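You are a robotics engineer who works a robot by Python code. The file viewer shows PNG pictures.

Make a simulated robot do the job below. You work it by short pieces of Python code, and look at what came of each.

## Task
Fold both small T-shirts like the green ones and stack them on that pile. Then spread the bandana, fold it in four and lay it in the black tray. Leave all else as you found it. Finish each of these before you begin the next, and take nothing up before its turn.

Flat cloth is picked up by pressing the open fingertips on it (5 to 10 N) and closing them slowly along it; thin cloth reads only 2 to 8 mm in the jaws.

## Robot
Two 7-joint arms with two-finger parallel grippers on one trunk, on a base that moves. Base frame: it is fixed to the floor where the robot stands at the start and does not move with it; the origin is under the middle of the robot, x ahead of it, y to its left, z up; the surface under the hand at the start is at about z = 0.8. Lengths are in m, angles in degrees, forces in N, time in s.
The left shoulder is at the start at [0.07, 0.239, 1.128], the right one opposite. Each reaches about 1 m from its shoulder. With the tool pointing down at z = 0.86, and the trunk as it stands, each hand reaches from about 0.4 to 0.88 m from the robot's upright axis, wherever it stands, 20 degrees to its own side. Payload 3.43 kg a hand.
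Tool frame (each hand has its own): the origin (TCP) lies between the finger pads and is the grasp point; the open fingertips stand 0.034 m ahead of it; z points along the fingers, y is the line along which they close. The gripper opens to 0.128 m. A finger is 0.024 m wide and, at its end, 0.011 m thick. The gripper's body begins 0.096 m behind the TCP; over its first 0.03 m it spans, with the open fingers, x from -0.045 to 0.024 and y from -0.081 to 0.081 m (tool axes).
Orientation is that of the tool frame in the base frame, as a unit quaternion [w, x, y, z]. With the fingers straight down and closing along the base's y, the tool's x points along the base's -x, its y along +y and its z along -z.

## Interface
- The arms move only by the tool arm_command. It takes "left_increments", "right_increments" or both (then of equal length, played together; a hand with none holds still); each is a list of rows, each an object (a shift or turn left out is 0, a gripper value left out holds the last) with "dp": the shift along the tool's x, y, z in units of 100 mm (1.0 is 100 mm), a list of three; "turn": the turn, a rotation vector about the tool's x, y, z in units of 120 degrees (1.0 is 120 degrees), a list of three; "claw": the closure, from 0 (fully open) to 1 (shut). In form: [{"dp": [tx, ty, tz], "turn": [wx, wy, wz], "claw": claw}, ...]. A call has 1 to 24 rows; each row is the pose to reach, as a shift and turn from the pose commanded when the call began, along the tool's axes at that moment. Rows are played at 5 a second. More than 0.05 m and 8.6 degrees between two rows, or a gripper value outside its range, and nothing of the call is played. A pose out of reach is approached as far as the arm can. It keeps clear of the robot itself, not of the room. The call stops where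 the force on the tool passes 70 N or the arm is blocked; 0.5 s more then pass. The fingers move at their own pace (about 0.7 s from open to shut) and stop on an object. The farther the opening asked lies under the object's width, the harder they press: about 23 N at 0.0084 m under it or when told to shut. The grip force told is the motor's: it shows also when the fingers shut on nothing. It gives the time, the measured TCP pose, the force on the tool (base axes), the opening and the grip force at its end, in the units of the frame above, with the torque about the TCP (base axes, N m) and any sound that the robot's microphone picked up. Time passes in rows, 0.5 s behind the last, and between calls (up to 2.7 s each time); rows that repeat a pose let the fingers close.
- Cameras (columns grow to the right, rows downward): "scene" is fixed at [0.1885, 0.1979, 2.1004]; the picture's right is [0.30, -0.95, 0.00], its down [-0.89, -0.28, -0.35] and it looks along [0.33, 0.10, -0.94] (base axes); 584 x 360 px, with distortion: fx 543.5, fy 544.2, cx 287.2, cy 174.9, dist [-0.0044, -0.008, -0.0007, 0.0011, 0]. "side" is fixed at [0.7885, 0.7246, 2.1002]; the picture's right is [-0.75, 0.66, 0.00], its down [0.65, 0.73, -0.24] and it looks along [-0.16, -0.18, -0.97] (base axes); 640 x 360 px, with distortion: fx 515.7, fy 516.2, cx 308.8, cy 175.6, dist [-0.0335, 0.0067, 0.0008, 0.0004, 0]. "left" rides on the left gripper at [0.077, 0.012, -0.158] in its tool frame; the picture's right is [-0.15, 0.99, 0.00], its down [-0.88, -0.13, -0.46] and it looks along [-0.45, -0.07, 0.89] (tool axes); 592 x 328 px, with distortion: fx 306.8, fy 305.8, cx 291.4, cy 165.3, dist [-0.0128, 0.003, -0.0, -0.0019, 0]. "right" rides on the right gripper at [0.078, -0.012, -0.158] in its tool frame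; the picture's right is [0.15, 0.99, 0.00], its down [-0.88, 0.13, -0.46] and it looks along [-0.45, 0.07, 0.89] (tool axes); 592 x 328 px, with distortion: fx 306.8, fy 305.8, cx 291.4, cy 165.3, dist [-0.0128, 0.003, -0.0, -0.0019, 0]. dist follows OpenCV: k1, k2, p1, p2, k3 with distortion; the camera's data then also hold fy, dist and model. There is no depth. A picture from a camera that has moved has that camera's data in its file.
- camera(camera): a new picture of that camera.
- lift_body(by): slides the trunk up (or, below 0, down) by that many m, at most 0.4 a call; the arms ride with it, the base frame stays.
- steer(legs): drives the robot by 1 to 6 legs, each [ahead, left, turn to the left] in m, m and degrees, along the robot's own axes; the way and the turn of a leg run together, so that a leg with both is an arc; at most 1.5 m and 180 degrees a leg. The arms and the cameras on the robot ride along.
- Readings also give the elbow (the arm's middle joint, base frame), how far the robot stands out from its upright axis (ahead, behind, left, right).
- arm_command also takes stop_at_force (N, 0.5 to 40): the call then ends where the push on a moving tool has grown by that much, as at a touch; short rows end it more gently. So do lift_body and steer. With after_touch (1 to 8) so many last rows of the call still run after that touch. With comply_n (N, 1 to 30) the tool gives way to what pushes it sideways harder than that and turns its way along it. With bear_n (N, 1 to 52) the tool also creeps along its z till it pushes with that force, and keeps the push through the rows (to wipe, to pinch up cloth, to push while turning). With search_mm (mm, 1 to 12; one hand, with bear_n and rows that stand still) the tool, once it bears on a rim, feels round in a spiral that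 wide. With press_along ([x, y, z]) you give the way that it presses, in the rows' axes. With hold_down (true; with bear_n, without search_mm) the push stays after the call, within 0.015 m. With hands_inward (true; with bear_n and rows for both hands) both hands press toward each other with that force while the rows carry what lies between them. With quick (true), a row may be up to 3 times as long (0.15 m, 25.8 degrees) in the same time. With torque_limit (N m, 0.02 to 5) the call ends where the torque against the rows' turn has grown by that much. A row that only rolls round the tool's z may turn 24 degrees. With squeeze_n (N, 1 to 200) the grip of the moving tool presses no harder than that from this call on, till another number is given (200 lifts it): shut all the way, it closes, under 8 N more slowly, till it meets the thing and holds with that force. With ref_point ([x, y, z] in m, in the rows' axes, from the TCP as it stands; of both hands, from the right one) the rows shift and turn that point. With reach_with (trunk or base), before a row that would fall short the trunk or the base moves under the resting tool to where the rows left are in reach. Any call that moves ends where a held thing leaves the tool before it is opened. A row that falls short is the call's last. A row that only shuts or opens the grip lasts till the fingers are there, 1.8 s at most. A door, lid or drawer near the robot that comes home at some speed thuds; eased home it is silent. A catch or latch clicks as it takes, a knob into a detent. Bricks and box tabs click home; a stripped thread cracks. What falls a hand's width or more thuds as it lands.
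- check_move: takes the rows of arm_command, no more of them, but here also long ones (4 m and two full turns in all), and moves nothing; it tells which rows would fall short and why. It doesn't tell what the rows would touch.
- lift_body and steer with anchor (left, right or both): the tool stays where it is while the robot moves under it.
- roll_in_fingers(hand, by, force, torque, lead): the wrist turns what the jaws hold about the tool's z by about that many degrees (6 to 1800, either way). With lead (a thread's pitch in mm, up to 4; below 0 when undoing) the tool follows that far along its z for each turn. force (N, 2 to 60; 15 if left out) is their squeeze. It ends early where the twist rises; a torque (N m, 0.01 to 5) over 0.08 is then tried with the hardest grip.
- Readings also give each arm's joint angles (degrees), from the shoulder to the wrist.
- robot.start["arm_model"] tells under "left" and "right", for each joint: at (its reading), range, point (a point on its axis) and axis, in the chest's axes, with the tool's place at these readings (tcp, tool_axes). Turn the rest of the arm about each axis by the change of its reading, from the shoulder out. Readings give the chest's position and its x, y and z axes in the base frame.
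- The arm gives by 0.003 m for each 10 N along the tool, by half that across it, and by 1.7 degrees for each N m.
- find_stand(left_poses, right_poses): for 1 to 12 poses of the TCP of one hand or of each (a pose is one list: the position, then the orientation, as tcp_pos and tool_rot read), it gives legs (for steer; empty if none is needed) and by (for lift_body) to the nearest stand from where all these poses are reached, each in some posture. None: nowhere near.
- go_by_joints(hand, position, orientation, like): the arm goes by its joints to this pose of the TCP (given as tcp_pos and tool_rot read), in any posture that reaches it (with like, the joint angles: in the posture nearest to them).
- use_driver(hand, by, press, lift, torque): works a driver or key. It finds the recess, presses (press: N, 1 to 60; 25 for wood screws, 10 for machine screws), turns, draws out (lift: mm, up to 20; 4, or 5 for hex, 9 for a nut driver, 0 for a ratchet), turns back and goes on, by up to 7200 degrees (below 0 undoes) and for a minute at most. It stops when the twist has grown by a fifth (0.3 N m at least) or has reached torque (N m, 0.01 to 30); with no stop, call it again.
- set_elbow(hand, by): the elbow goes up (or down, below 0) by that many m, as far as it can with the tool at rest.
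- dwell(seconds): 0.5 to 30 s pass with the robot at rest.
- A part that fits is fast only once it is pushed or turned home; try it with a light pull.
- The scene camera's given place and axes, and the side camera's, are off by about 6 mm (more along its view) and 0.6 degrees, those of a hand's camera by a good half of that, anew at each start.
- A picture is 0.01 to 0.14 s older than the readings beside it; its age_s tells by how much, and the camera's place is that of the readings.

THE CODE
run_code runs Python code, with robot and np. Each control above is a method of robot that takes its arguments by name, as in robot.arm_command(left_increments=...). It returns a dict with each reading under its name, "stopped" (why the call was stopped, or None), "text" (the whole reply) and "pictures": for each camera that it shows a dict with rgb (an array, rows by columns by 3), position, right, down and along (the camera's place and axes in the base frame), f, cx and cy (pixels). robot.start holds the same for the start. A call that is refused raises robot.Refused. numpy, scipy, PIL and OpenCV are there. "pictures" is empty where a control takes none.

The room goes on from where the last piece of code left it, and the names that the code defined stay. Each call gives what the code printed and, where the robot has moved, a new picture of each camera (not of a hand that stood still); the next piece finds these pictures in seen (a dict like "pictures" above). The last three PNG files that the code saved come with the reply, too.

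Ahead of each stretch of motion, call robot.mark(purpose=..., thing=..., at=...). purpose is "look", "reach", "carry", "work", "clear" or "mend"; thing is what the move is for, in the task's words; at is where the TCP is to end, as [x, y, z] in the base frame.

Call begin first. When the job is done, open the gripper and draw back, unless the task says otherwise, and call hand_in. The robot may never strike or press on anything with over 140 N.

Request:
begin()

```text
The code runs in /workdir/runs/start0.
clock: 0.0
left_tcp_pos: [0.4416, 0.4905, 1.0321]
left_tool_rot: [-0.001, 0.0, 1.0, 0.0]
left_wrist_force: [0.0, 0.0, 0.0]
left_torque: [0.0, 0.0, 0.0]
left_opening: 0.128
left_grip_force: 0.1
left_joint angles: [139.8, 79.2, -122.6, 116.3, 104.8, -101.0, 35.9]
left_elbow: [0.153, 0.655, 1.199]
right_tcp_pos: [0.6586, 0.102, 0.9627]
right_tool_rot: [-0.001, 0.001, 1.0, -0.001]
right_wrist_force: [0.0, 0.0, 0.0]
right_torque: [0.0, 0.0, 0.0]
right_opening: 0.128
right_grip_force: 0.1
right_joint angles: [94.2, -1.4, -84.6, 65.8, -88.4, 96.4, -112.5]
right_elbow: [0.496, -0.197, 1.163]
trunk travel left (down, up): [-0.608, 0.332]
robot x, y, heading: [-0.0017, 0.0033, -0.1]
stands out: [0.71, 0.3, 0.74, 0.3]
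chest position: [0.0043, 0.0027, 1.1278]
chest axes: [[1.0, 0.0, -0.0038], [0.0, 1.0, -0.0024], [0.0038, 0.0024, 1.0]]
at 0 s; pictures: scene, right, left, side
```

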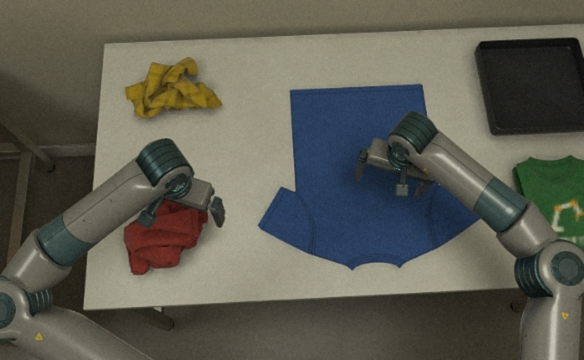

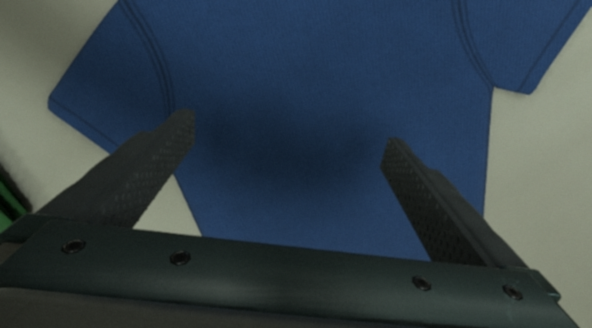

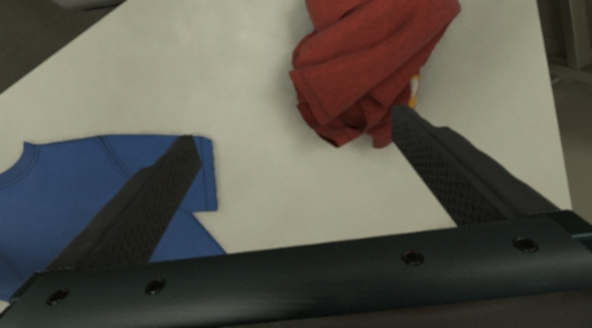

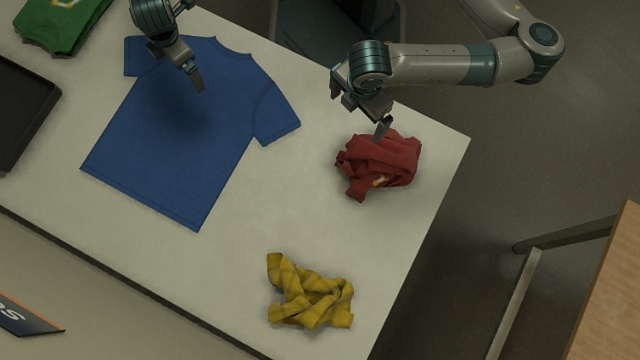

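```python
import cv2, json
from PIL import Image
print(robot.start.keys())
for k,v in robot.start['pictures'].items():
    print(k,{a:(b if a!='rgb' else b.shape) for a,b in v.items()})
print(robot.start['arm_model'])
def save(p,name,s=3,crop=None,gamma=0.75):
    im=p['rgb'] if isinstance(p,dict) else p
    if crop: im=im[crop[1]:crop[3],crop[0]:crop[2]]
    im=(255*(im/255.)**gamma).astype(np.uint8)
    im=cv2.resize(im,None,fx=s,fy=s,interpolation=cv2.INTER_CUBIC)
    Image.fromarray(im).save(name)
P0=robot.start['pictures']
save(P0['scene'],'a.png'); save(P0['side'],'b.png')
```

```text
dict_keys(['stopped', 'text', 'clock', 'left_tcp_pos', 'left_tool_rot', 'left_wrist_force', 'left_torque', 'left_opening', 'left_grip_force', 'left_joint angles', 'left_elbow', 'right_tcp_pos', 'right_tool_rot', 'right_wrist_force', 'right_torque', 'right_opening', 'right_grip_force', 'right_joint angles', 'right_elbow', 'trunk travel left (down, up)', 'robot x, y, heading', 'stands out', 'chest position', 'chest axes', 'pictures', 'arm_model'])
scene {'position': array([0.1885, 0.1979, 2.1004]), 'right': array([ 0.2991, -0.9542,  0.    ]), 'down': array([-0.8941, -0.2803, -0.3493]), 'along': array([ 0.3333,  0.1045, -0.937 ]), 'f': 543.5, 'cx': 287.2, 'cy': 174.9, 'fy': 544.2, 'dist': array([-0.0044, -0.008 , -0.0007,  0.0011,  0.    ]), 'model': 'radial', 'age_s': 0.08, 'rgb': (360, 584, 3)}
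right {'position': array([0.5813, 0.0918, 1.1207]), 'right': array([-1.456e-01,  9.893e-01,  5.000e-04]), 'down': array([0.8811, 0.1294, 0.4549]), 'along': array([ 0.45  ,  0.0666, -0.8905]), 'f': 306.8, 'cx': 291.4, 'cy': 165.3, 'fy': 305.8, 'dist': array([-0.0128,  0.003 , -0.    , -0.0019,  0.    ]), 'model': 'radial', 'age_s': 0.044, 'rgb': (328, 592, 3)}
left {'position': array([0.3629, 0.5009, 1.1911]), 'right': array([0.1465, 0.9892, 0.0017]), 'down': array([ 0.8815, -0.1313,  0.4536]), 'along': array([ 0.4489, -0.0649, -0.8912]), 'f': 306.8, 'cx': 291.4, 'cy': 165.3, 'fy': 305.8, 'dist': array([-0.0128,  0.003 , -0.    , -0.0019,  0.    ]), 'model': 'radial', 'age_s': 0.041, 'rgb': (328, 592, 3)}
side {'position': array([0.7885, 0.7246, 2.1002]), 'right': array([-0.7473,  0.6645,  0.    ]), 'down': array([ 0.6451,  0.7256, -0.2395]), 'along': array([-0.1591, -0.179 , -0.9709]), 'f': 515.7, 'cx': 308.8, 'cy': 175.6, 'fy': 516.2, 'dist': array([-0.0335,  0.0067,  0.0008,  0.0004,  0.    ]), 'model': 'radial', 'age_s': 0.064, 'rgb': (360, 640, 3)}
{'left': {'at': [139.76, 79.19, -122.62, 116.28, 104.83, -101.02, 35.91], 'range': [[-66.0, 170.0], [-23.0, 147.0], [-147.0, 147.0], [2.0, 144.0], [-164.0, 164.0], [-115.0, 115.0], [-172.0, 172.0]], 'point': [[0.0657, 0.1606, 0.001], [0.0657, 0.2368, 0.0012], [0.0812, 0.363, 0.0199], [0.1482, 0.6523, 0.073], [0.2509, 0.6166, 0.1022], [0.4326, 0.4845, 0.1462], [0.4329, 0.4848, 0.0912]], 'axis': [[0.0, -1.0, -0.0024], [-0.7658, -0.0015, 0.643], [-0.1205, -0.9819, -0.1459], [0.3046, 0.1033, -0.9469], [-0.7938, 0.5769, -0.1925], [-0.5868, -0.8097, -0.0068], [-0.005, -0.0047, 1.0]], 'slides': [False, False, False, False, False, False, False], 'tcp': [0.4338, 0.4856, -0.0898], 'tool_axes': [[-1.0, 0.0004, -0.005], [0.0004, 1.0,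 0.0047], [0.005, 0.0047, -1.0]]}, 'right': {'at': [94.21, -1.37, -84.63, 65.8, -88.43, 96.44, -112.48], 'range': [[-66.0, 170.0], [-23.0, 147.0], [-147.0, 147.0], [2.0, 144.0], [-164.0, 164.0], [-115.0, 115.0], [-172.0, 172.0]], 'point': [[0.0657, -0.166, 0.0002], [0.0657, -0.2421, 0.0], [0.1938, -0.239, 0.01], [0.4917, -0.1994, 0.0362], [0.5628, -0.1132, 0.0498], [0.6498, 0.0968, 0.0767], [0.6502, 0.0969, 0.0217]], 'axis': [[0.0, -1.0, -0.0024], [0.0771, 0.0024, -0.997], [0.9967, 0.0238, 0.0772], [-0.0745, -0.0959, 0.9926], [0.3803, 0.9174, 0.1172], [-0.9235, 0.3835, -0.0046], [0.0063, 0.003, -1.0]], 'slides': [False, False, False, False, False, False, False], 'tcp': [0.6513, 0.0975, -0.1593], 'tool_axes': [[-1.0, 0.0013, -0.0063], [0.0013, 1.0, 0.003], [0.0063, 0.003, -1.0]]}}
at 0 s; pictures: a.png, b.png
```

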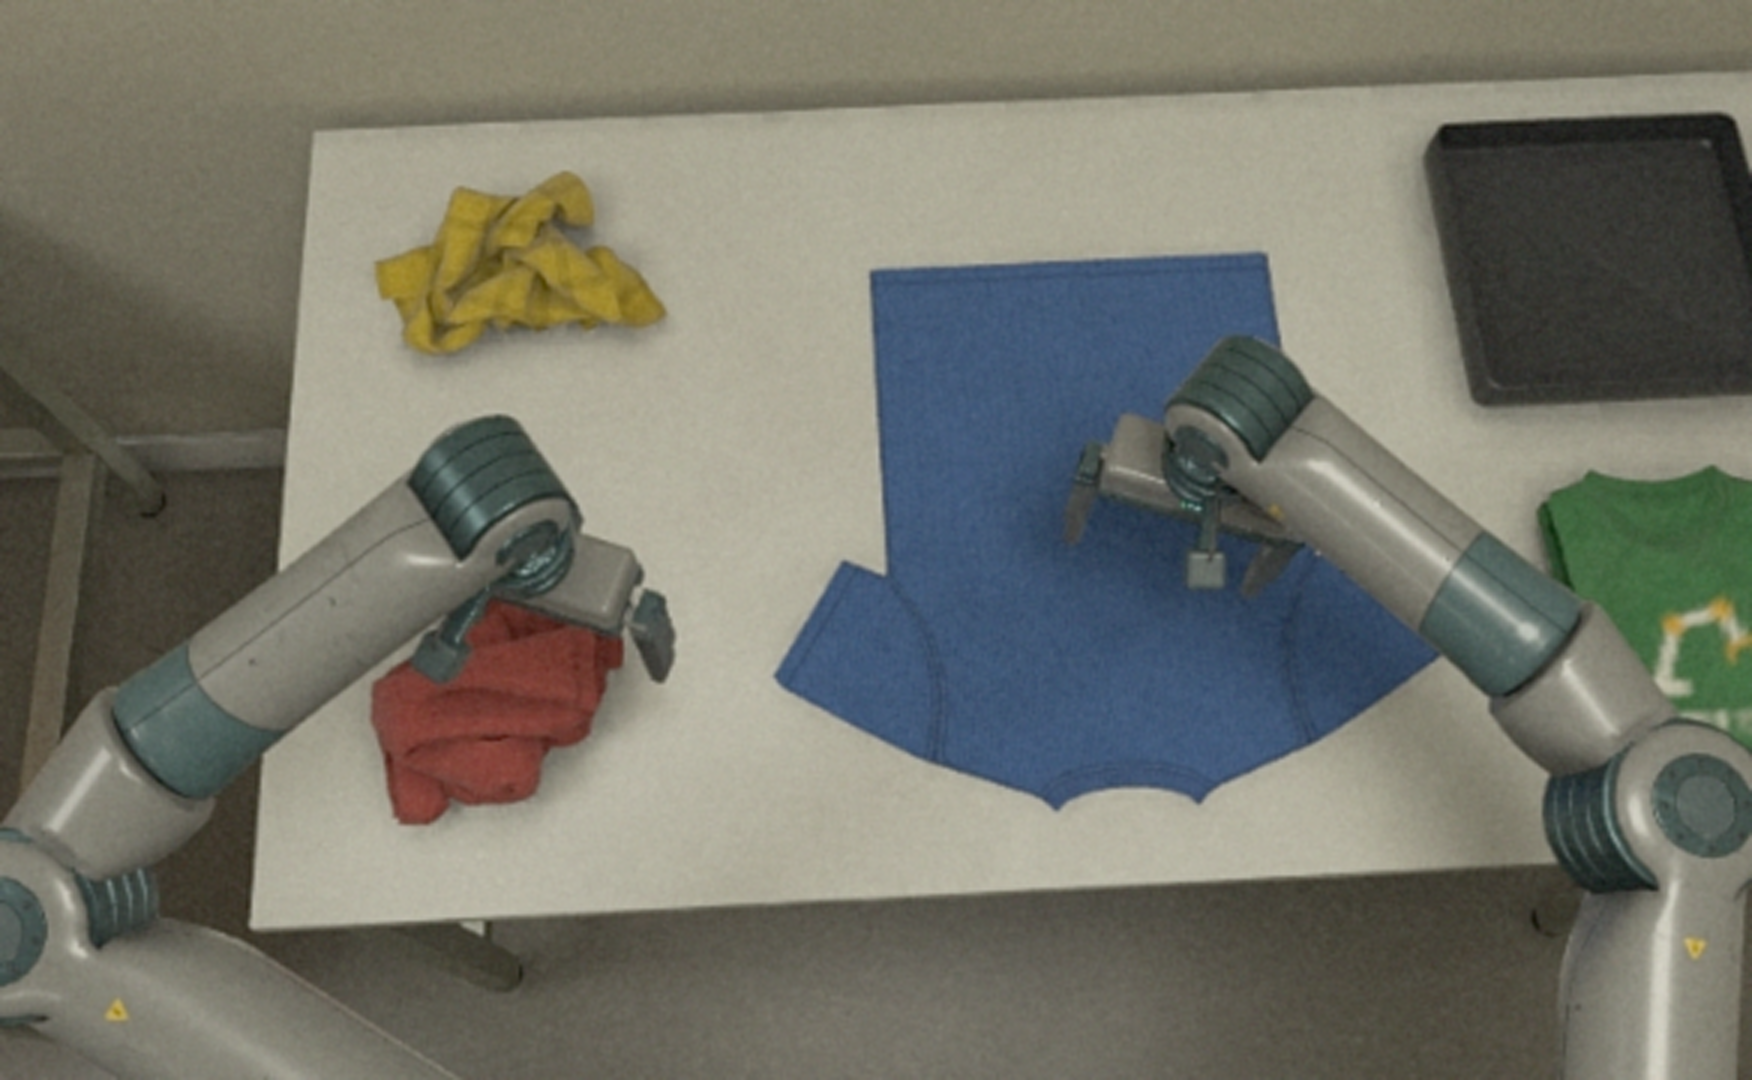

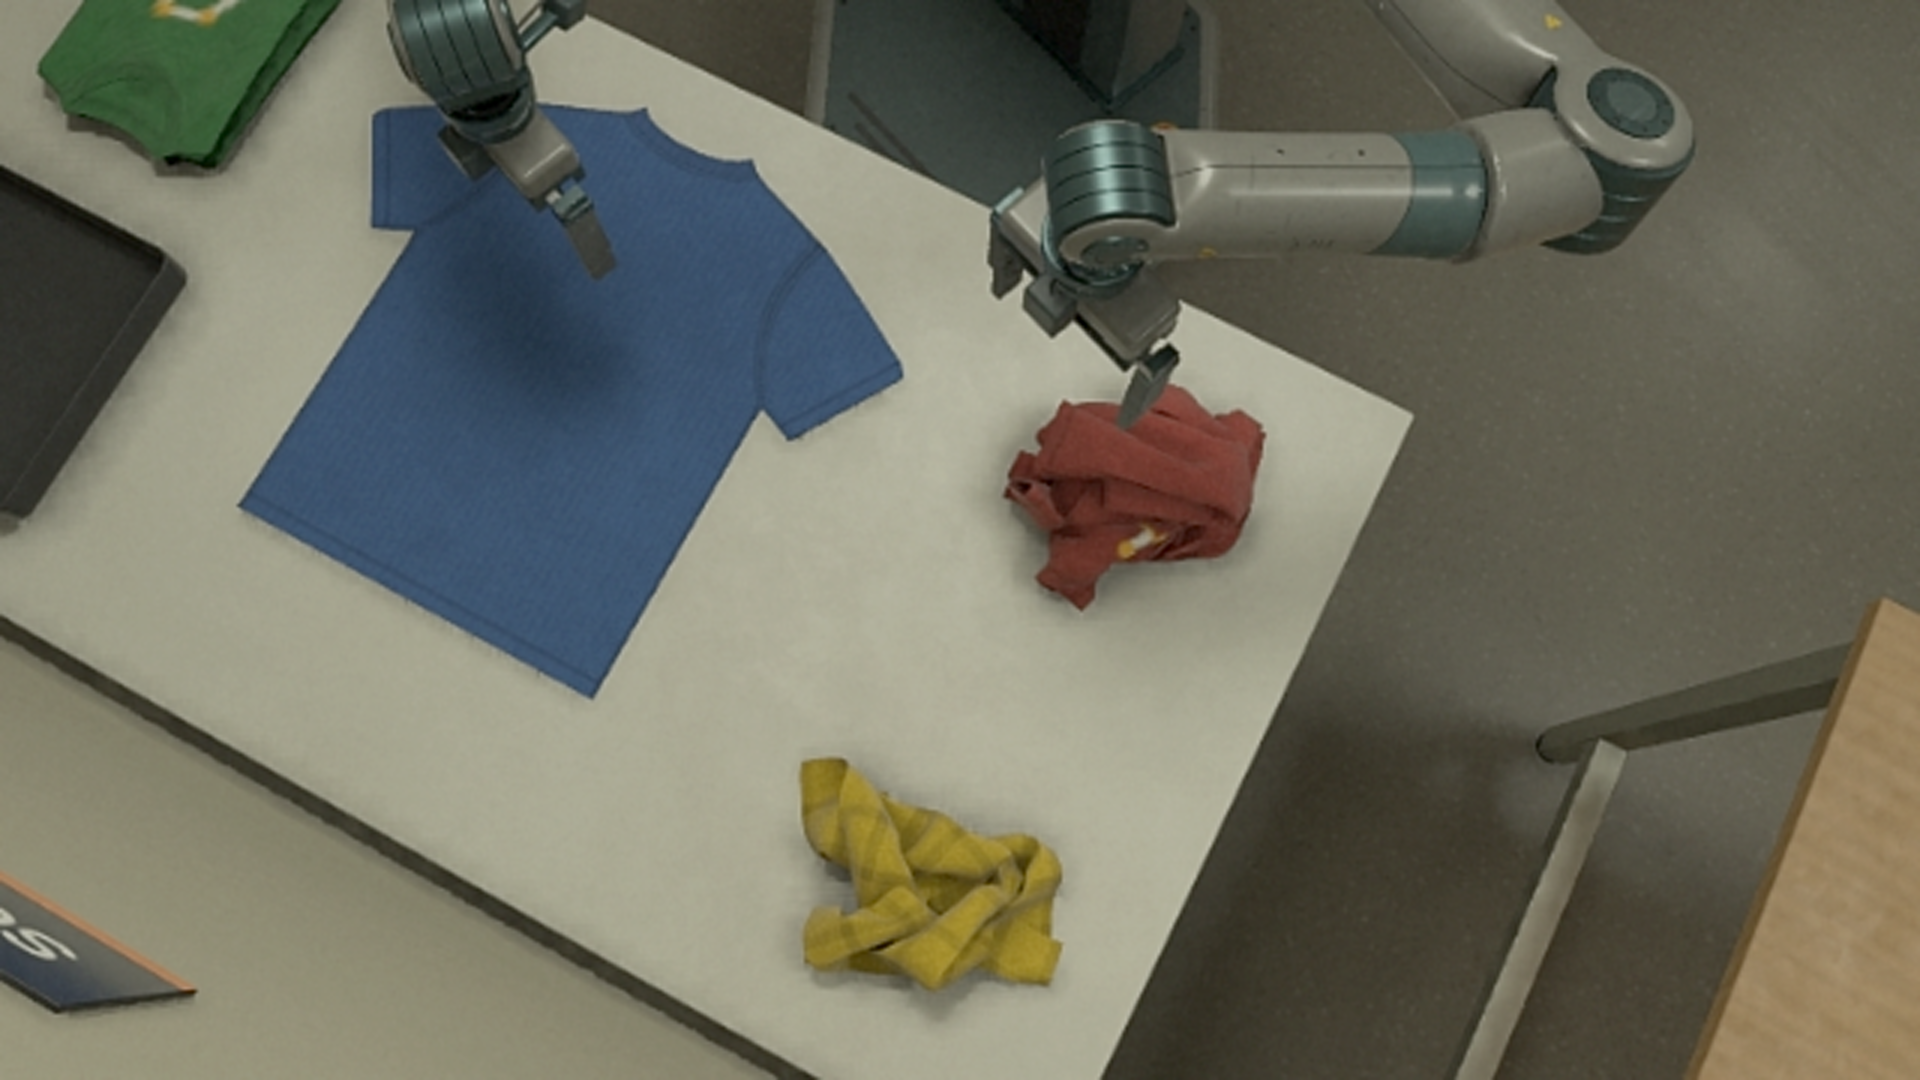

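```python
from scipy.spatial.transform import Rotation as Rot
np.set_printoptions(precision=4,suppress=True,linewidth=150)
def KD(p):
    return np.array([[p['f'],0,p['cx']],[0,p.get('fy',p['f']),p['cy']],[0,0,1.]]), np.array(p.get('dist',np.zeros(5)),float)
def RC(p):
    return np.array([p['right'],p['down'],p['along']],float)
def ray(p,uv):
    K,D=KD(p)
    n=cv2.undistortPoints(np.array(uv,float).reshape(-1,1,2),K,D).reshape(-1,2)
    d=np.c_[n,np.ones(len(n))]@RC(p)
    return d/np.linalg.norm(d,axis=1,keepdims=True)
def onz(p,uv,z):
    d=ray(p,uv); o=np.array(p['position'])
    return o+d*((z-o[2])/d[:,2:3])
def proj(p,X):
    K,D=KD(p); X=np.array(X,float).reshape(-1,3)
    c=(X-p['position'])@RC(p).T
    x=c[:,0]/c[:,2]; y=c[:,1]/c[:,2]; r2=x*x+y*y
    k1,k2,p1,p2,k3=D
    rad=1+k1*r2+k2*r2*r2+k3*r2**3
    xd=x*rad+2*p1*x*y+p2*(r2+2*x*x); yd=y*rad+p1*(r2+2*y*y)+2*p2*x*y
    uv=np.c_[K[0,0]*xd+K[0,2],K[1,1]*yd+K[1,2]]
    uv[(c[:,2]<=0.01)|(r2>2.5)]=-1e4
    return uv
def tri(ps,uvs):
    A=np.zeros((3,3));b=np.zeros(3)
    for p,uv in zip(ps,uvs):
        d=ray(p,uv)[0];M=np.eye(3)-np.outer(d,d);A+=M;b+=M@p['position']
    X=np.linalg.solve(A,b)
    return X,[np.round(proj(p,X)[0]-uv,1) for p,uv in zip(ps,uvs)]
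def s3(u,v,s=3): return np.array([(u+.5)/s-.5,(v+.5)/s-.5])
sc,sd=P0['scene'],P0['side']
pairs={'tableNL':((250,930),(1414,414)),'hemL':((870,271),(594,698)),'hemR':((1267,253),(238,506)),'neckL':((1057,811),(752,160)),'neckR':((1201,804),(646,108)),'slvLo':((775,679),(904,376)),'slvLi':((843,560),(791,440)),'pitL':((887,575),(761,408))}
for k,(a,b) in pairs.items():
    print(k,tri([sc,sd],[s3(*a),s3(*b)]), onz(sc,s3(*a),0.8),onz(sd,s3(*b),0.8))
print(onz(sc,[s3(314,131),s3(250,930),s3(1550,865),s3(1750,72)],0.8))
```

```text
tableNL (array([0.1876, 0.6946, 0.8081]), [array([ 0.6, -0.2]), array([0.6, 0. ])]) [[0.1866 0.699  0.8   ]] [[0.1849 0.6934 0.8   ]]
hemL (array([0.8839, 0.4093, 0.8055]), [array([-0.1,  0.1]), array([-0.2, -0. ])]) [[0.8871 0.41   0.8   ]] [[0.884  0.4083 0.8   ]]
hemR (array([1.0119, 0.0713, 0.8021]), [array([ 0.3, -0.2]), array([0.4, 0.1])]) [[1.0123 0.0718 0.8   ]] [[1.013  0.0693 0.8   ]]
neckL (array([0.4652, 0.1212, 0.8072]), [array([ 0.6, -0.3]), array([0.6, 0.1])]) [[0.4656 0.122  0.8   ]] [[0.4644 0.1165 0.8   ]]
neckR (array([0.5047, 0.0137, 0.8058]), [array([ 0.3, -0.2]), array([0.3, 0.1])]) [[0.5054 0.0135 0.8   ]] [[0.5039 0.0097 0.8   ]]
slvLo (array([0.5   , 0.37  , 0.8072]), [array([ 0.3, -0.1]), array([0.2, 0. ])]) [[0.5012 0.3715 0.8   ]] [[0.4988 0.3675 0.8   ]]
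slvLi (array([0.6136, 0.3485, 0.8091]), [array([-0.1,  0. ]), array([-0.1, -0. ])]) [[0.6166 0.3495 0.8   ]] [[0.6122 0.346  0.8   ]]
pitL (array([0.6133, 0.3088, 0.8071]), [array([ 0.3, -0.2]), array([0.3, 0.1])]) [[0.615  0.3101 0.8   ]] [[0.6129 0.3059 0.8   ]]
[[ 0.8731  0.9515  0.8   ]
 [ 0.1866  0.699   0.8   ]
 [ 0.5405 -0.2608  0.8   ]
 [ 1.3415 -0.3241  0.8   ]]
at 0 s; pictures: none, as the robot has not moved
```

```python
TH=np.radians(20.3)
U=np.array([np.cos(TH),np.sin(TH),0]);V=np.array([-np.sin(TH),np.cos(TH),0]);Z=np.array([0,0,1.])
def W(u,v,z): return u*U+v*V+z*Z
def T(X): 
    X=np.array(X,float); return np.stack([X@U,X@V,X[...,2]],-1)
ZT=0.803
def ortho(p,name=None,ur=(0.35,1.2),vr=(-0.95,0.7),res=0.001,z=None,grid=0.05,gamma=0.7,pts=None):
    z=ZT if z is None else z
    us=np.arange(ur[1],ur[0],-res);vs=np.arange(vr[1],vr[0],-res)
    uu,vv=np.meshgrid(us,vs,indexing='ij')
    X=uu[...,None]*U+vv[...,None]*V+z*Z
    uv=proj(p,X.reshape(-1,3)).reshape(len(us),len(vs),2).astype(np.float32)
    im=cv2.remap(p['rgb'],uv[...,0],uv[...,1],cv2.INTER_CUBIC)
    im=(255*(im/255.)**gamma).astype(np.uint8)
    if grid:
        ov=im.copy()
        for u in np.arange(np.ceil(ur[0]/grid),ur[1]/grid+1e-6)*grid:
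            r=int(round((ur[1]-u)/res));cv2.line(ov,(0,r),(len(vs),r),(255,255,255),1)
        for v in np.arange(np.ceil(vr[0]/grid),vr[1]/grid+1e-6)*grid:
            c=int(round((vr[1]-v)/res));cv2.line(ov,(c,0),(c,len(us)),(255,255,255),1)
        im=cv2.addWeighted(im,0.75,ov,0.25,0)
        for u in np.arange(np.ceil(ur[0]/grid),ur[1]/grid+1e-6)*grid:
            r=int(round((ur[1]-u)/res));cv2.putText(im,'%.2f'%u,(2,r+4),0,0.42,(0,255,255),1)
        for v in np.arange(np.ceil(vr[0]/grid),vr[1]/grid+1e-6)*grid:
            c=int(round((vr[1]-v)/res));cv2.putText(im,'%.2f'%v,(c-18,12),0,0.42,(0,255,255),1)
    if pts is not None:
        for q in pts: cv2.circle(im,(int((vr[1]-q[1])/res),int((ur[1]-q[0])/res)),4,(255,0,255),1)
    if name: Image.fromarray(im).save(name)
    return im
ortho(sc,'a.png');ortho(sd,'b.png')
Image.fromarray(np.vstack([ortho(P0['right'],ur=(0.35,1.0)),ortho(P0['left'],ur=(0.35,1.0))])).save('c.png')
```

```text
at 0 s; pictures: a.png, b.png, c.png
```

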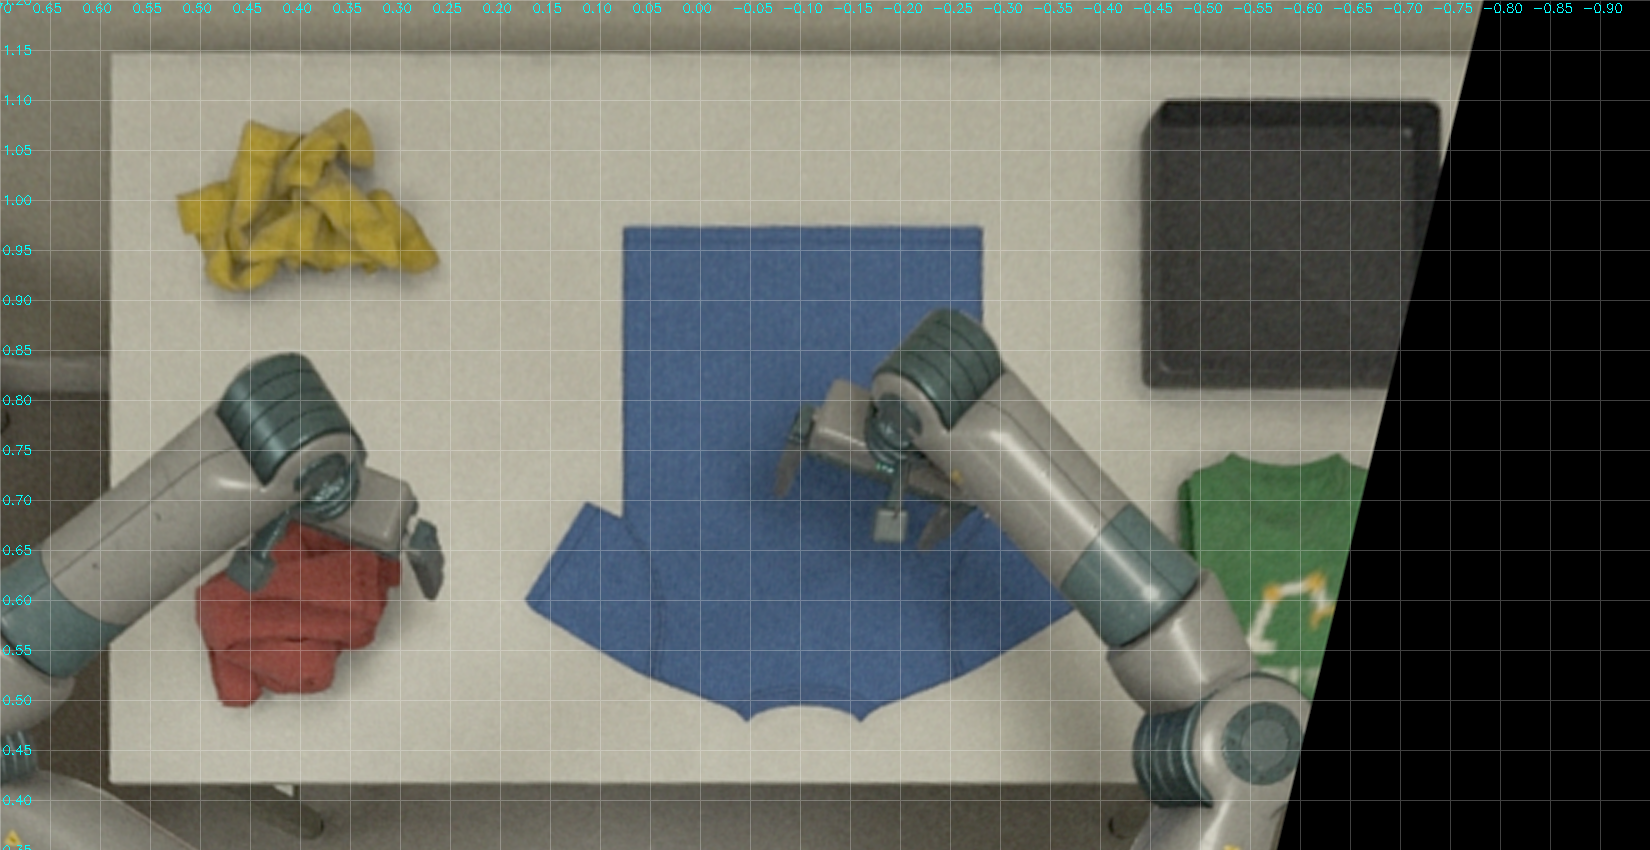

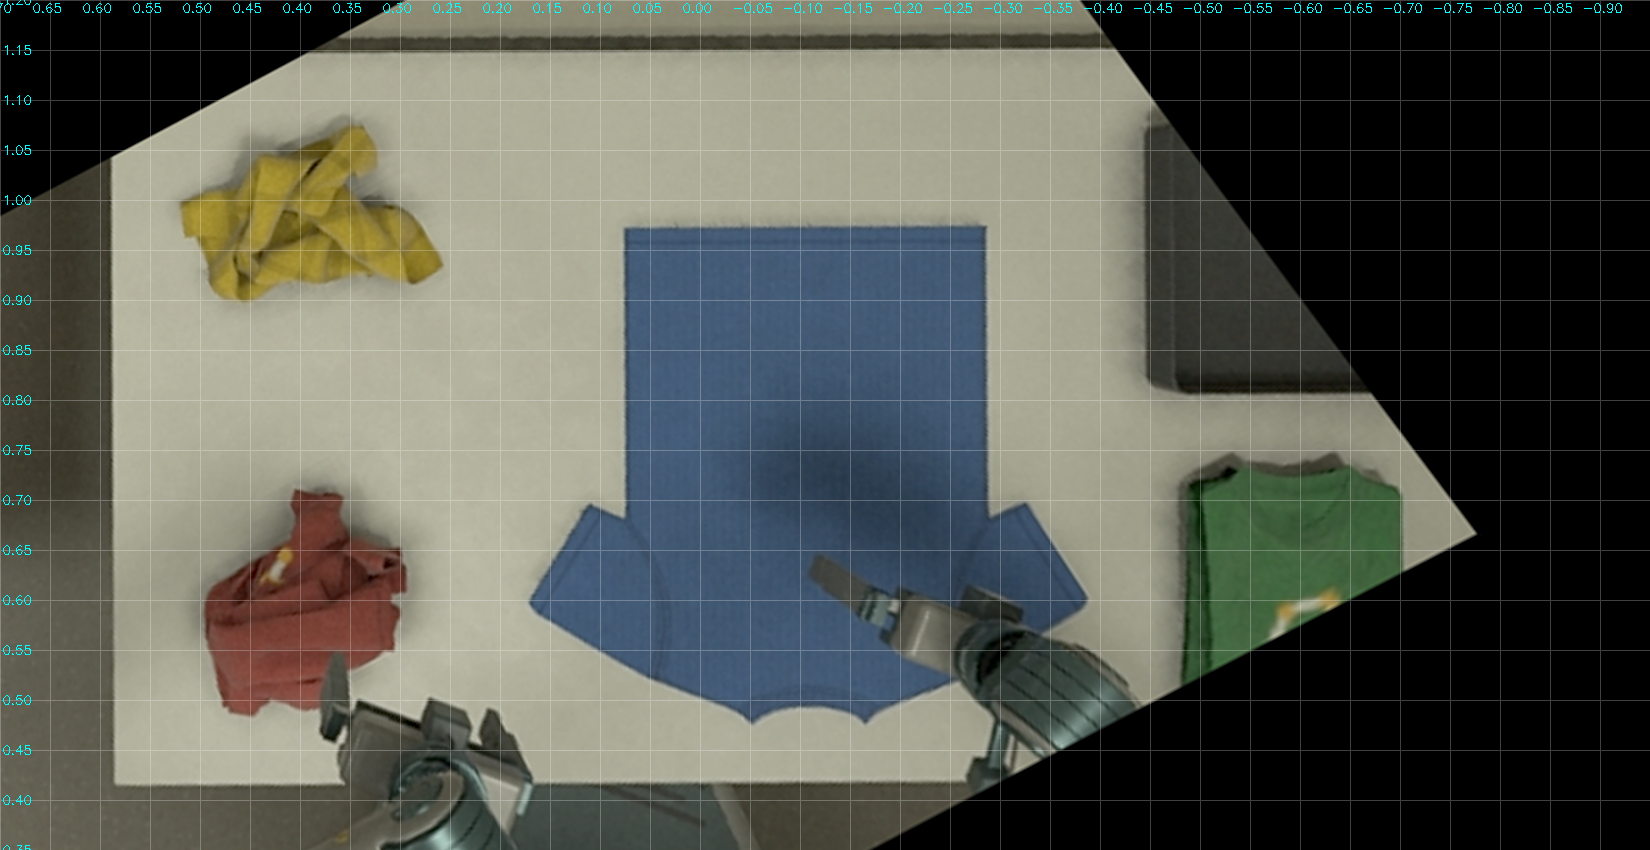

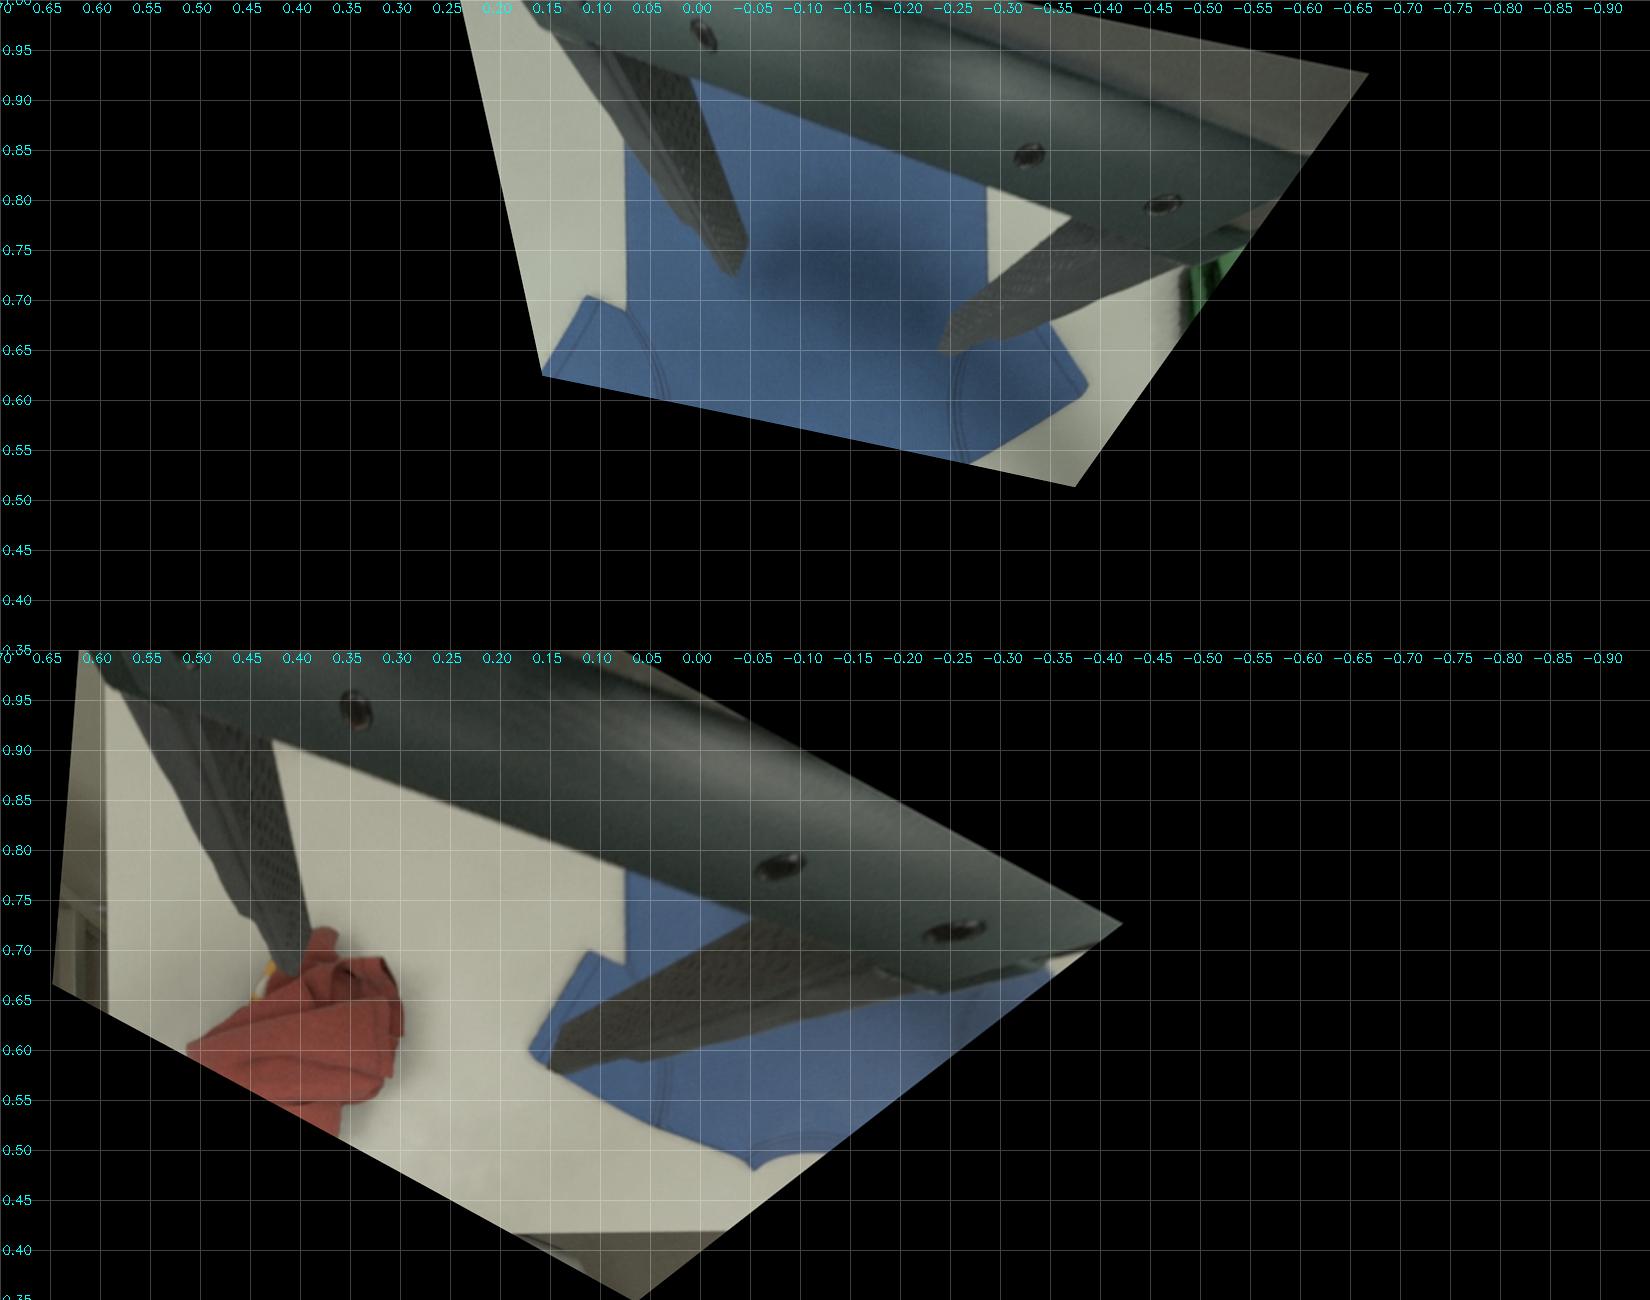

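```python
import time
save(sd,'a.png',s=6,crop=(0,0,200,100))
save(sc,'b.png',s=6,crop=(454,110,584,300))
save(P0['left'],'c.png',s=5,crop=(260,0,500,170))
print('legs',T(onz(sc,[s3(505,975),s3(1550,915)],0.02)))
print('base',T(onz(sd,[s3(810,110),s3(830,0),s3(1215,130),s3(1205,5),s3(1110,105)],0.2)))
print([m for m in dir(robot) if not m.startswith('_')])
```

```text
legs [[ 0.4507  0.5529  0.02  ]
 [ 0.4576 -0.7513  0.02  ]]
base [[ 0.1365 -0.2305  0.2   ]
 [-0.0245 -0.2887  0.2   ]
 [-0.0959  0.2684  0.2   ]
 [-0.2629  0.174   0.2   ]
 [-0.0623  0.1261  0.2   ]]
['Refused', 'start']
at 0 s; pictures: a.png, b.png, c.png
```

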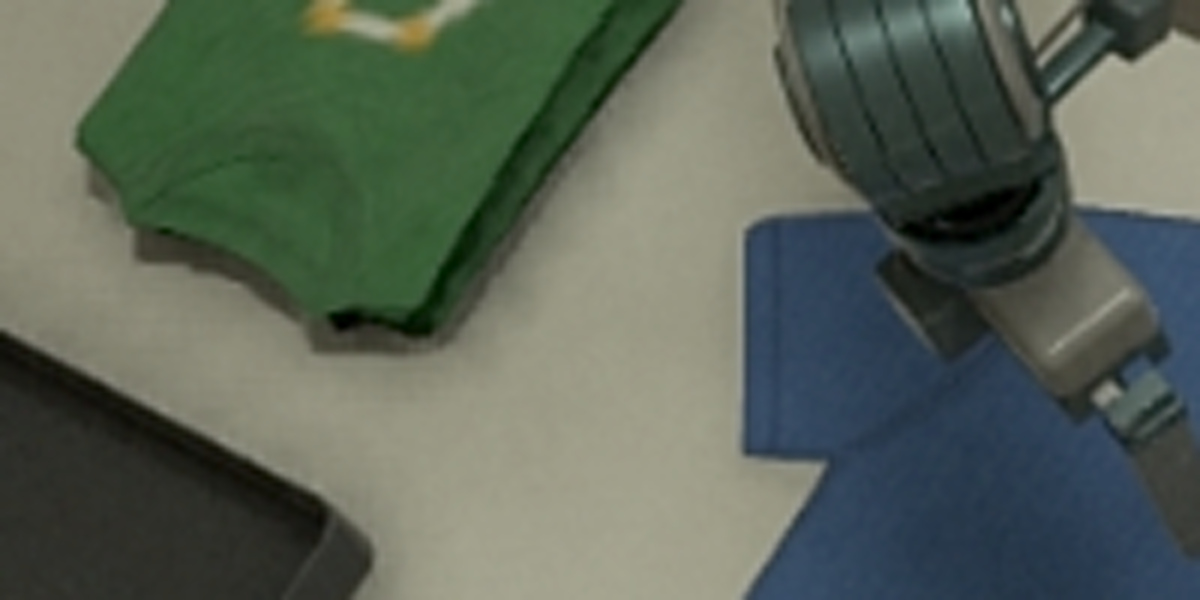

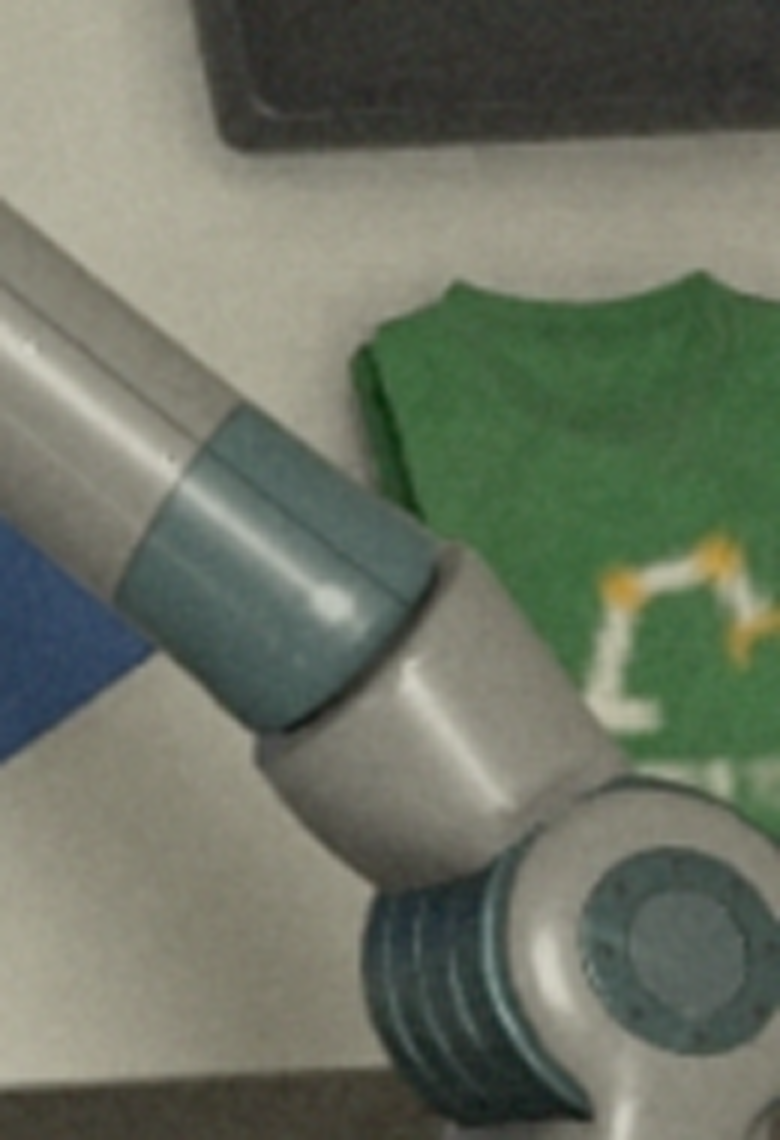

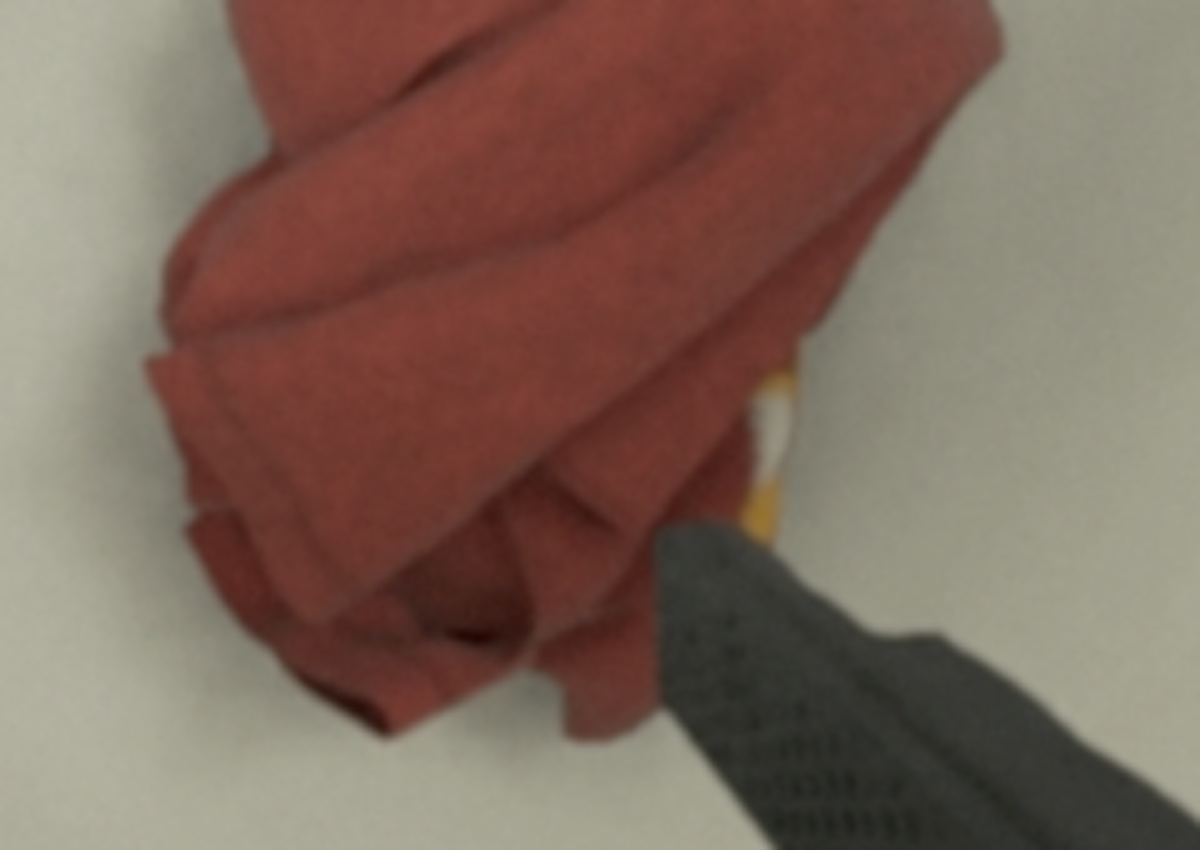

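```python
from scipy.optimize import least_squares
AM=robot.start['arm_model']
for k,(a,b) in {'gneckL':((454*6+458,110*6+281),(333,313)),'gneckR':((454*6+702,110*6+270),(130,222)),'dotL':((454*6+620,110*6+587),(411,34)),'dotR':((454*6+716,110*6+556),(324,17)),'shL':((454*6+372,110*6+335),(420,312))}.items():
    X,e=tri([sc,sd],[s3(*a,6),s3(*b,6)]);print(k,T(X),e)
print('shR',T(onz(sd,s3(77,135,6),0.835)))
def fk(h,q,pts=False):
    m=AM[h];R=np.eye(3);t=np.zeros(3);P=[]
    for i in range(7):
        a=np.array(m['axis'][i]);a=a/np.linalg.norm(a);p=np.array(m['point'][i])
        P.append(R@p+t)
        Ri=Rot.from_rotvec(a*np.radians(q[i]-m['at'][i])).as_matrix()
        t=t+R@(p-Ri@p);R=R@Ri
    A=np.array(m['tool_axes']).T
    out=(R@np.array(m['tcp'])+t,R@A)
    return out+(np.array(P),) if pts else out
def Rtool(yaw=0,tilt=0,tdir=0):
    # yaw: deg about up, from table axes (0: closing along v, camera toward robot); tilt: fingers point toward table direction tdir (0=+u, 90=+v)
    R0=Rot.from_euler('z',np.degrees(TH)+yaw,degrees=True).as_matrix()@np.diag([-1.,1,-1])
    d=np.cos(np.radians(tdir))*U+np.sin(np.radians(tdir))*V
    ax=np.cross(-Z,d)
    return Rot.from_rotvec(ax*np.radians(tilt)).as_matrix()@R0
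def quat(R):
    x,y,z,w=Rot.from_matrix(R).as_quat();return [float(w),float(x),float(y),float(z)]
def qmat(q): return Rot.from_quat([q[1],q[2],q[3],q[0]]).as_matrix()
def ik(h,p,R,stand,q0,w=0.0005):
    # stand=(u,v,heading rel. table,chest z)
    Rc=Rot.from_euler('z',np.degrees(TH)+stand[2],degrees=True).as_matrix();c=W(stand[0],stand[1],stand[3])
    pl=Rc.T@(p-c);Rl=Rc.T@R
    lo,hi=np.array(AM[h]['range']).T
    q0=np.clip(q0,lo+2.01,hi-2.01)
    def f(q):
        a,B=fk(h,q);return np.r_[(a-pl)*10,Rot.from_matrix(Rl@B.T).as_rotvec()*2,(q-q0)*w*0.1]
    s=least_squares(f,q0,bounds=(lo+2,hi-2))
    a,B,P=fk(h,s.x,True)
    return s.x,np.linalg.norm(a-pl),np.degrees(np.linalg.norm(Rot.from_matrix(Rl@B.T).as_rotvec())),T(P@Rc.T+c)
qL=np.array(AM['left']['at']);qR=np.array(AM['right']['at'])
for st in [(0.17,-0.1,0,1.128),(0.17,-0.1,0,1.25),(0.21,-0.1,0,1.25)]:
    print(st)
    for h,q0,pts in [('left',qL,[(0.95,0.06),(0.95,-0.07),(0.95,-0.27),(0.52,-0.02),(0.6,0.15),(0.55,-0.2)]),('right',qR,[(0.6,0.15),(0.55,0.05),(0.52,-0.19),(0.95,-0.27),(0.6,-0.37)])]:
        for u,v in pts:
            q,e,ea,P=ik(h,W(u,v,0.835),Rtool(),st,q0)
            print(h,u,v,np.round(q),round(e,3),round(ea,1),'elb',P[3])
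```

```text
gneckL [ 0.7343 -0.5142  0.8348] [array([-0.6,  0.4]), array([-0.7, -0.2])]
gneckR [ 0.7383 -0.6255  0.8284] [array([ 0.7, -0.4]), array([0.8, 0.2])]
dotL [ 0.6    -0.5565  0.8374] [array([ 1.4, -0.7]), array([1.3, 0.5])]
dotR [ 0.6112 -0.599   0.8364] [array([ 1.4, -0.7]), array([1.3, 0.5])]
shL [ 0.7143 -0.4774  0.8324] [array([ 0.4, -0.2]), array([0.4, 0.1])]
shR [[ 0.7152 -0.6714  0.835 ]]
(0.17, -0.1, 0, 1.128)
left 0.95 0.06 [  94.   14. -114.   51.  108.  -75.   33.] 0.0 0.0 elb [0.6582 0.2131 1.1471]
left 0.95 -0.07 [  92.   -1. -113.   38.  110.  -78.   36.] 0.0 0.0 elb [0.6638 0.0998 1.1315]
left 0.95 -0.27 [ 85. -21. -90.  19.  86. -78.  40.] 0.025 8.3 elb [ 0.6225 -0.0471  1.0951]
left 0.52 -0.02 [  95.   24. -108.  141.   81.  -76.  117.] 0.0 0.0 elb [0.638  0.2849 1.1578]
left 0.6 0.15 [ 105.   52. -120.  134.   84.  -70.   81.] 0.0 0.0 elb [0.5168 0.4565 1.1874]
left 0.55 -0.2 [  98.   -1. -107.  117.   90.  -71.  116.] 0.0 0.0 elb [0.6606 0.1001 1.1812]
right 0.6 0.15 [ 83. -17. -92.  84. -97.  90. -79.] 0.0 0.0 elb [ 0.633  -0.1865  1.0771]
right 0.55 0.05 [ 81.  -5. -91. 108. -98.  92. -67.] 0.0 0.0 elb [ 0.6545 -0.2716  1.0628]
right 0.52 -0.19 [  79.   28.  -90.  141. -100.   95.  -67.] 0.0 0.0 elb [ 0.6228 -0.5115  1.0504]
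right 0.95 -0.27 [  85.   17.  -89.   51.  -94.   87. -146.] 0.0 0.0 elb [ 0.6542 -0.4325  1.092 ]
right 0.6 -0.37 [  82.   58.  -91.  134.  -99.   88. -104.] 0.0 0.0 elb [ 0.4874 -0.6883  1.0905]
(0.17, -0.1, 0, 1.25)
left 0.95 0.06 [  83.   10. -115.   41.  106.  -68.   29.] 0.0 0.0 elb [0.6581 0.1842 1.1883]
left 0.95 -0.07 [  79.   -8. -115.   20.  109.  -72.   27.] 0.0 0.0 elb [0.6468 0.049  1.1621]
left 0.95 -0.27 [ 75. -21. -90.  17.  80. -68.  39.] 0.034 10.5 elb [ 0.6106 -0.0469  1.1494]
left 0.52 -0.02 [  76.   26. -111.  134.   62.  -80.  113.] 0.0 0.0 elb [0.6203 0.2949 1.1431]
left 0.6 0.15 [  87.   50. -120.  127.   67.  -66.   83.] 0.0 0.0 elb [0.5325 0.4459 1.2204]
left 0.55 -0.2 [  79.    0. -109.  111.   73.  -76.  114.] 0.0 0.0 elb [0.6552 0.1081 1.1629]
right 0.6 0.15 [  71.  -17.  -99.   78. -107.   83.  -82.] 0.0 0.0 elb [ 0.6134 -0.1845  1.1193]
right 0.55 0.05 [  69.   -4.  -99.  103. -112.   88.  -71.] 0.0 0.0 elb [ 0.6303 -0.2778  1.0927]
right 0.52 -0.19 [  64.   29.  -98.  134. -120.   92.  -74.] 0.0 0.0 elb [ 0.5859 -0.5217  1.0776]
right 0.95 -0.27 [  76.   12.  -91.   41.  -96.   77. -151.] 0.0 0.0 elb [ 0.6488 -0.4027  1.1485]
right 0.6 -0.37 [  70.   56.  -99.  127. -114.   78. -105.] 0.0 0.0 elb [ 0.4871 -0.6774  1.1554]
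(0.21, -0.1, 0, 1.25)
left 0.95 0.06 [  86.   17. -116.   58.  102.  -65.   40.] 0.0 0.0 elb [0.6926 0.2313 1.2082]
left 0.95 -0.07 [  84.    2. -116.   47.  104.  -67.   44.] 0.0 0.0 elb [0.7013 0.1235 1.194 ]
left 0.95 -0.27 [ 74. -21. -90.  20.  79. -72.  42.] 0.019 6.1 elb [ 0.65   -0.0469  1.1474]
left 0.52 -0.02 [  72.   24. -110.  139.   58.  -85.  119.] 0.0 0.0 elb [0.6551 0.2868 1.1165]
left 0.6 0.15 [  85.   52. -120.  134.   63.  -68.   88.] 0.0 0.0 elb [0.5604 0.4559 1.2099]
left 0.55 -0.2 [  77.   -1. -109.  115.   70.  -79.  120.] 0.0 0.0 elb [0.69   0.0992 1.1438]
right 0.6 0.15 [  70.  -18. -100.   84. -108.   85.  -76.] 0.0 0.0 elb [ 0.6497 -0.1821  1.1117]
right 0.55 0.05 [  67.   -6.  -99.  107. -114.   91.  -65.] 0.0 0.0 elb [ 0.6635 -0.2684  1.0804]
right 0.52 -0.19 [  61.   28.  -99.  139. -123.   95.  -68.] 0.0 0.0 elb [ 0.6196 -0.5129  1.0573]
right 0.95 -0.27 [  76.   20.  -92.   58.  -98.   77. -140.] 0.0 0.0 elb [ 0.6778 -0.4549  1.1492]
right 0.6 -0.37 [  69.   58.  -99.  134. -118.   79. -100.] 0.0 0.0 elb [ 0.5126 -0.6867  1.1513]
at 0 s; pictures: none, as the robot has not moved
```

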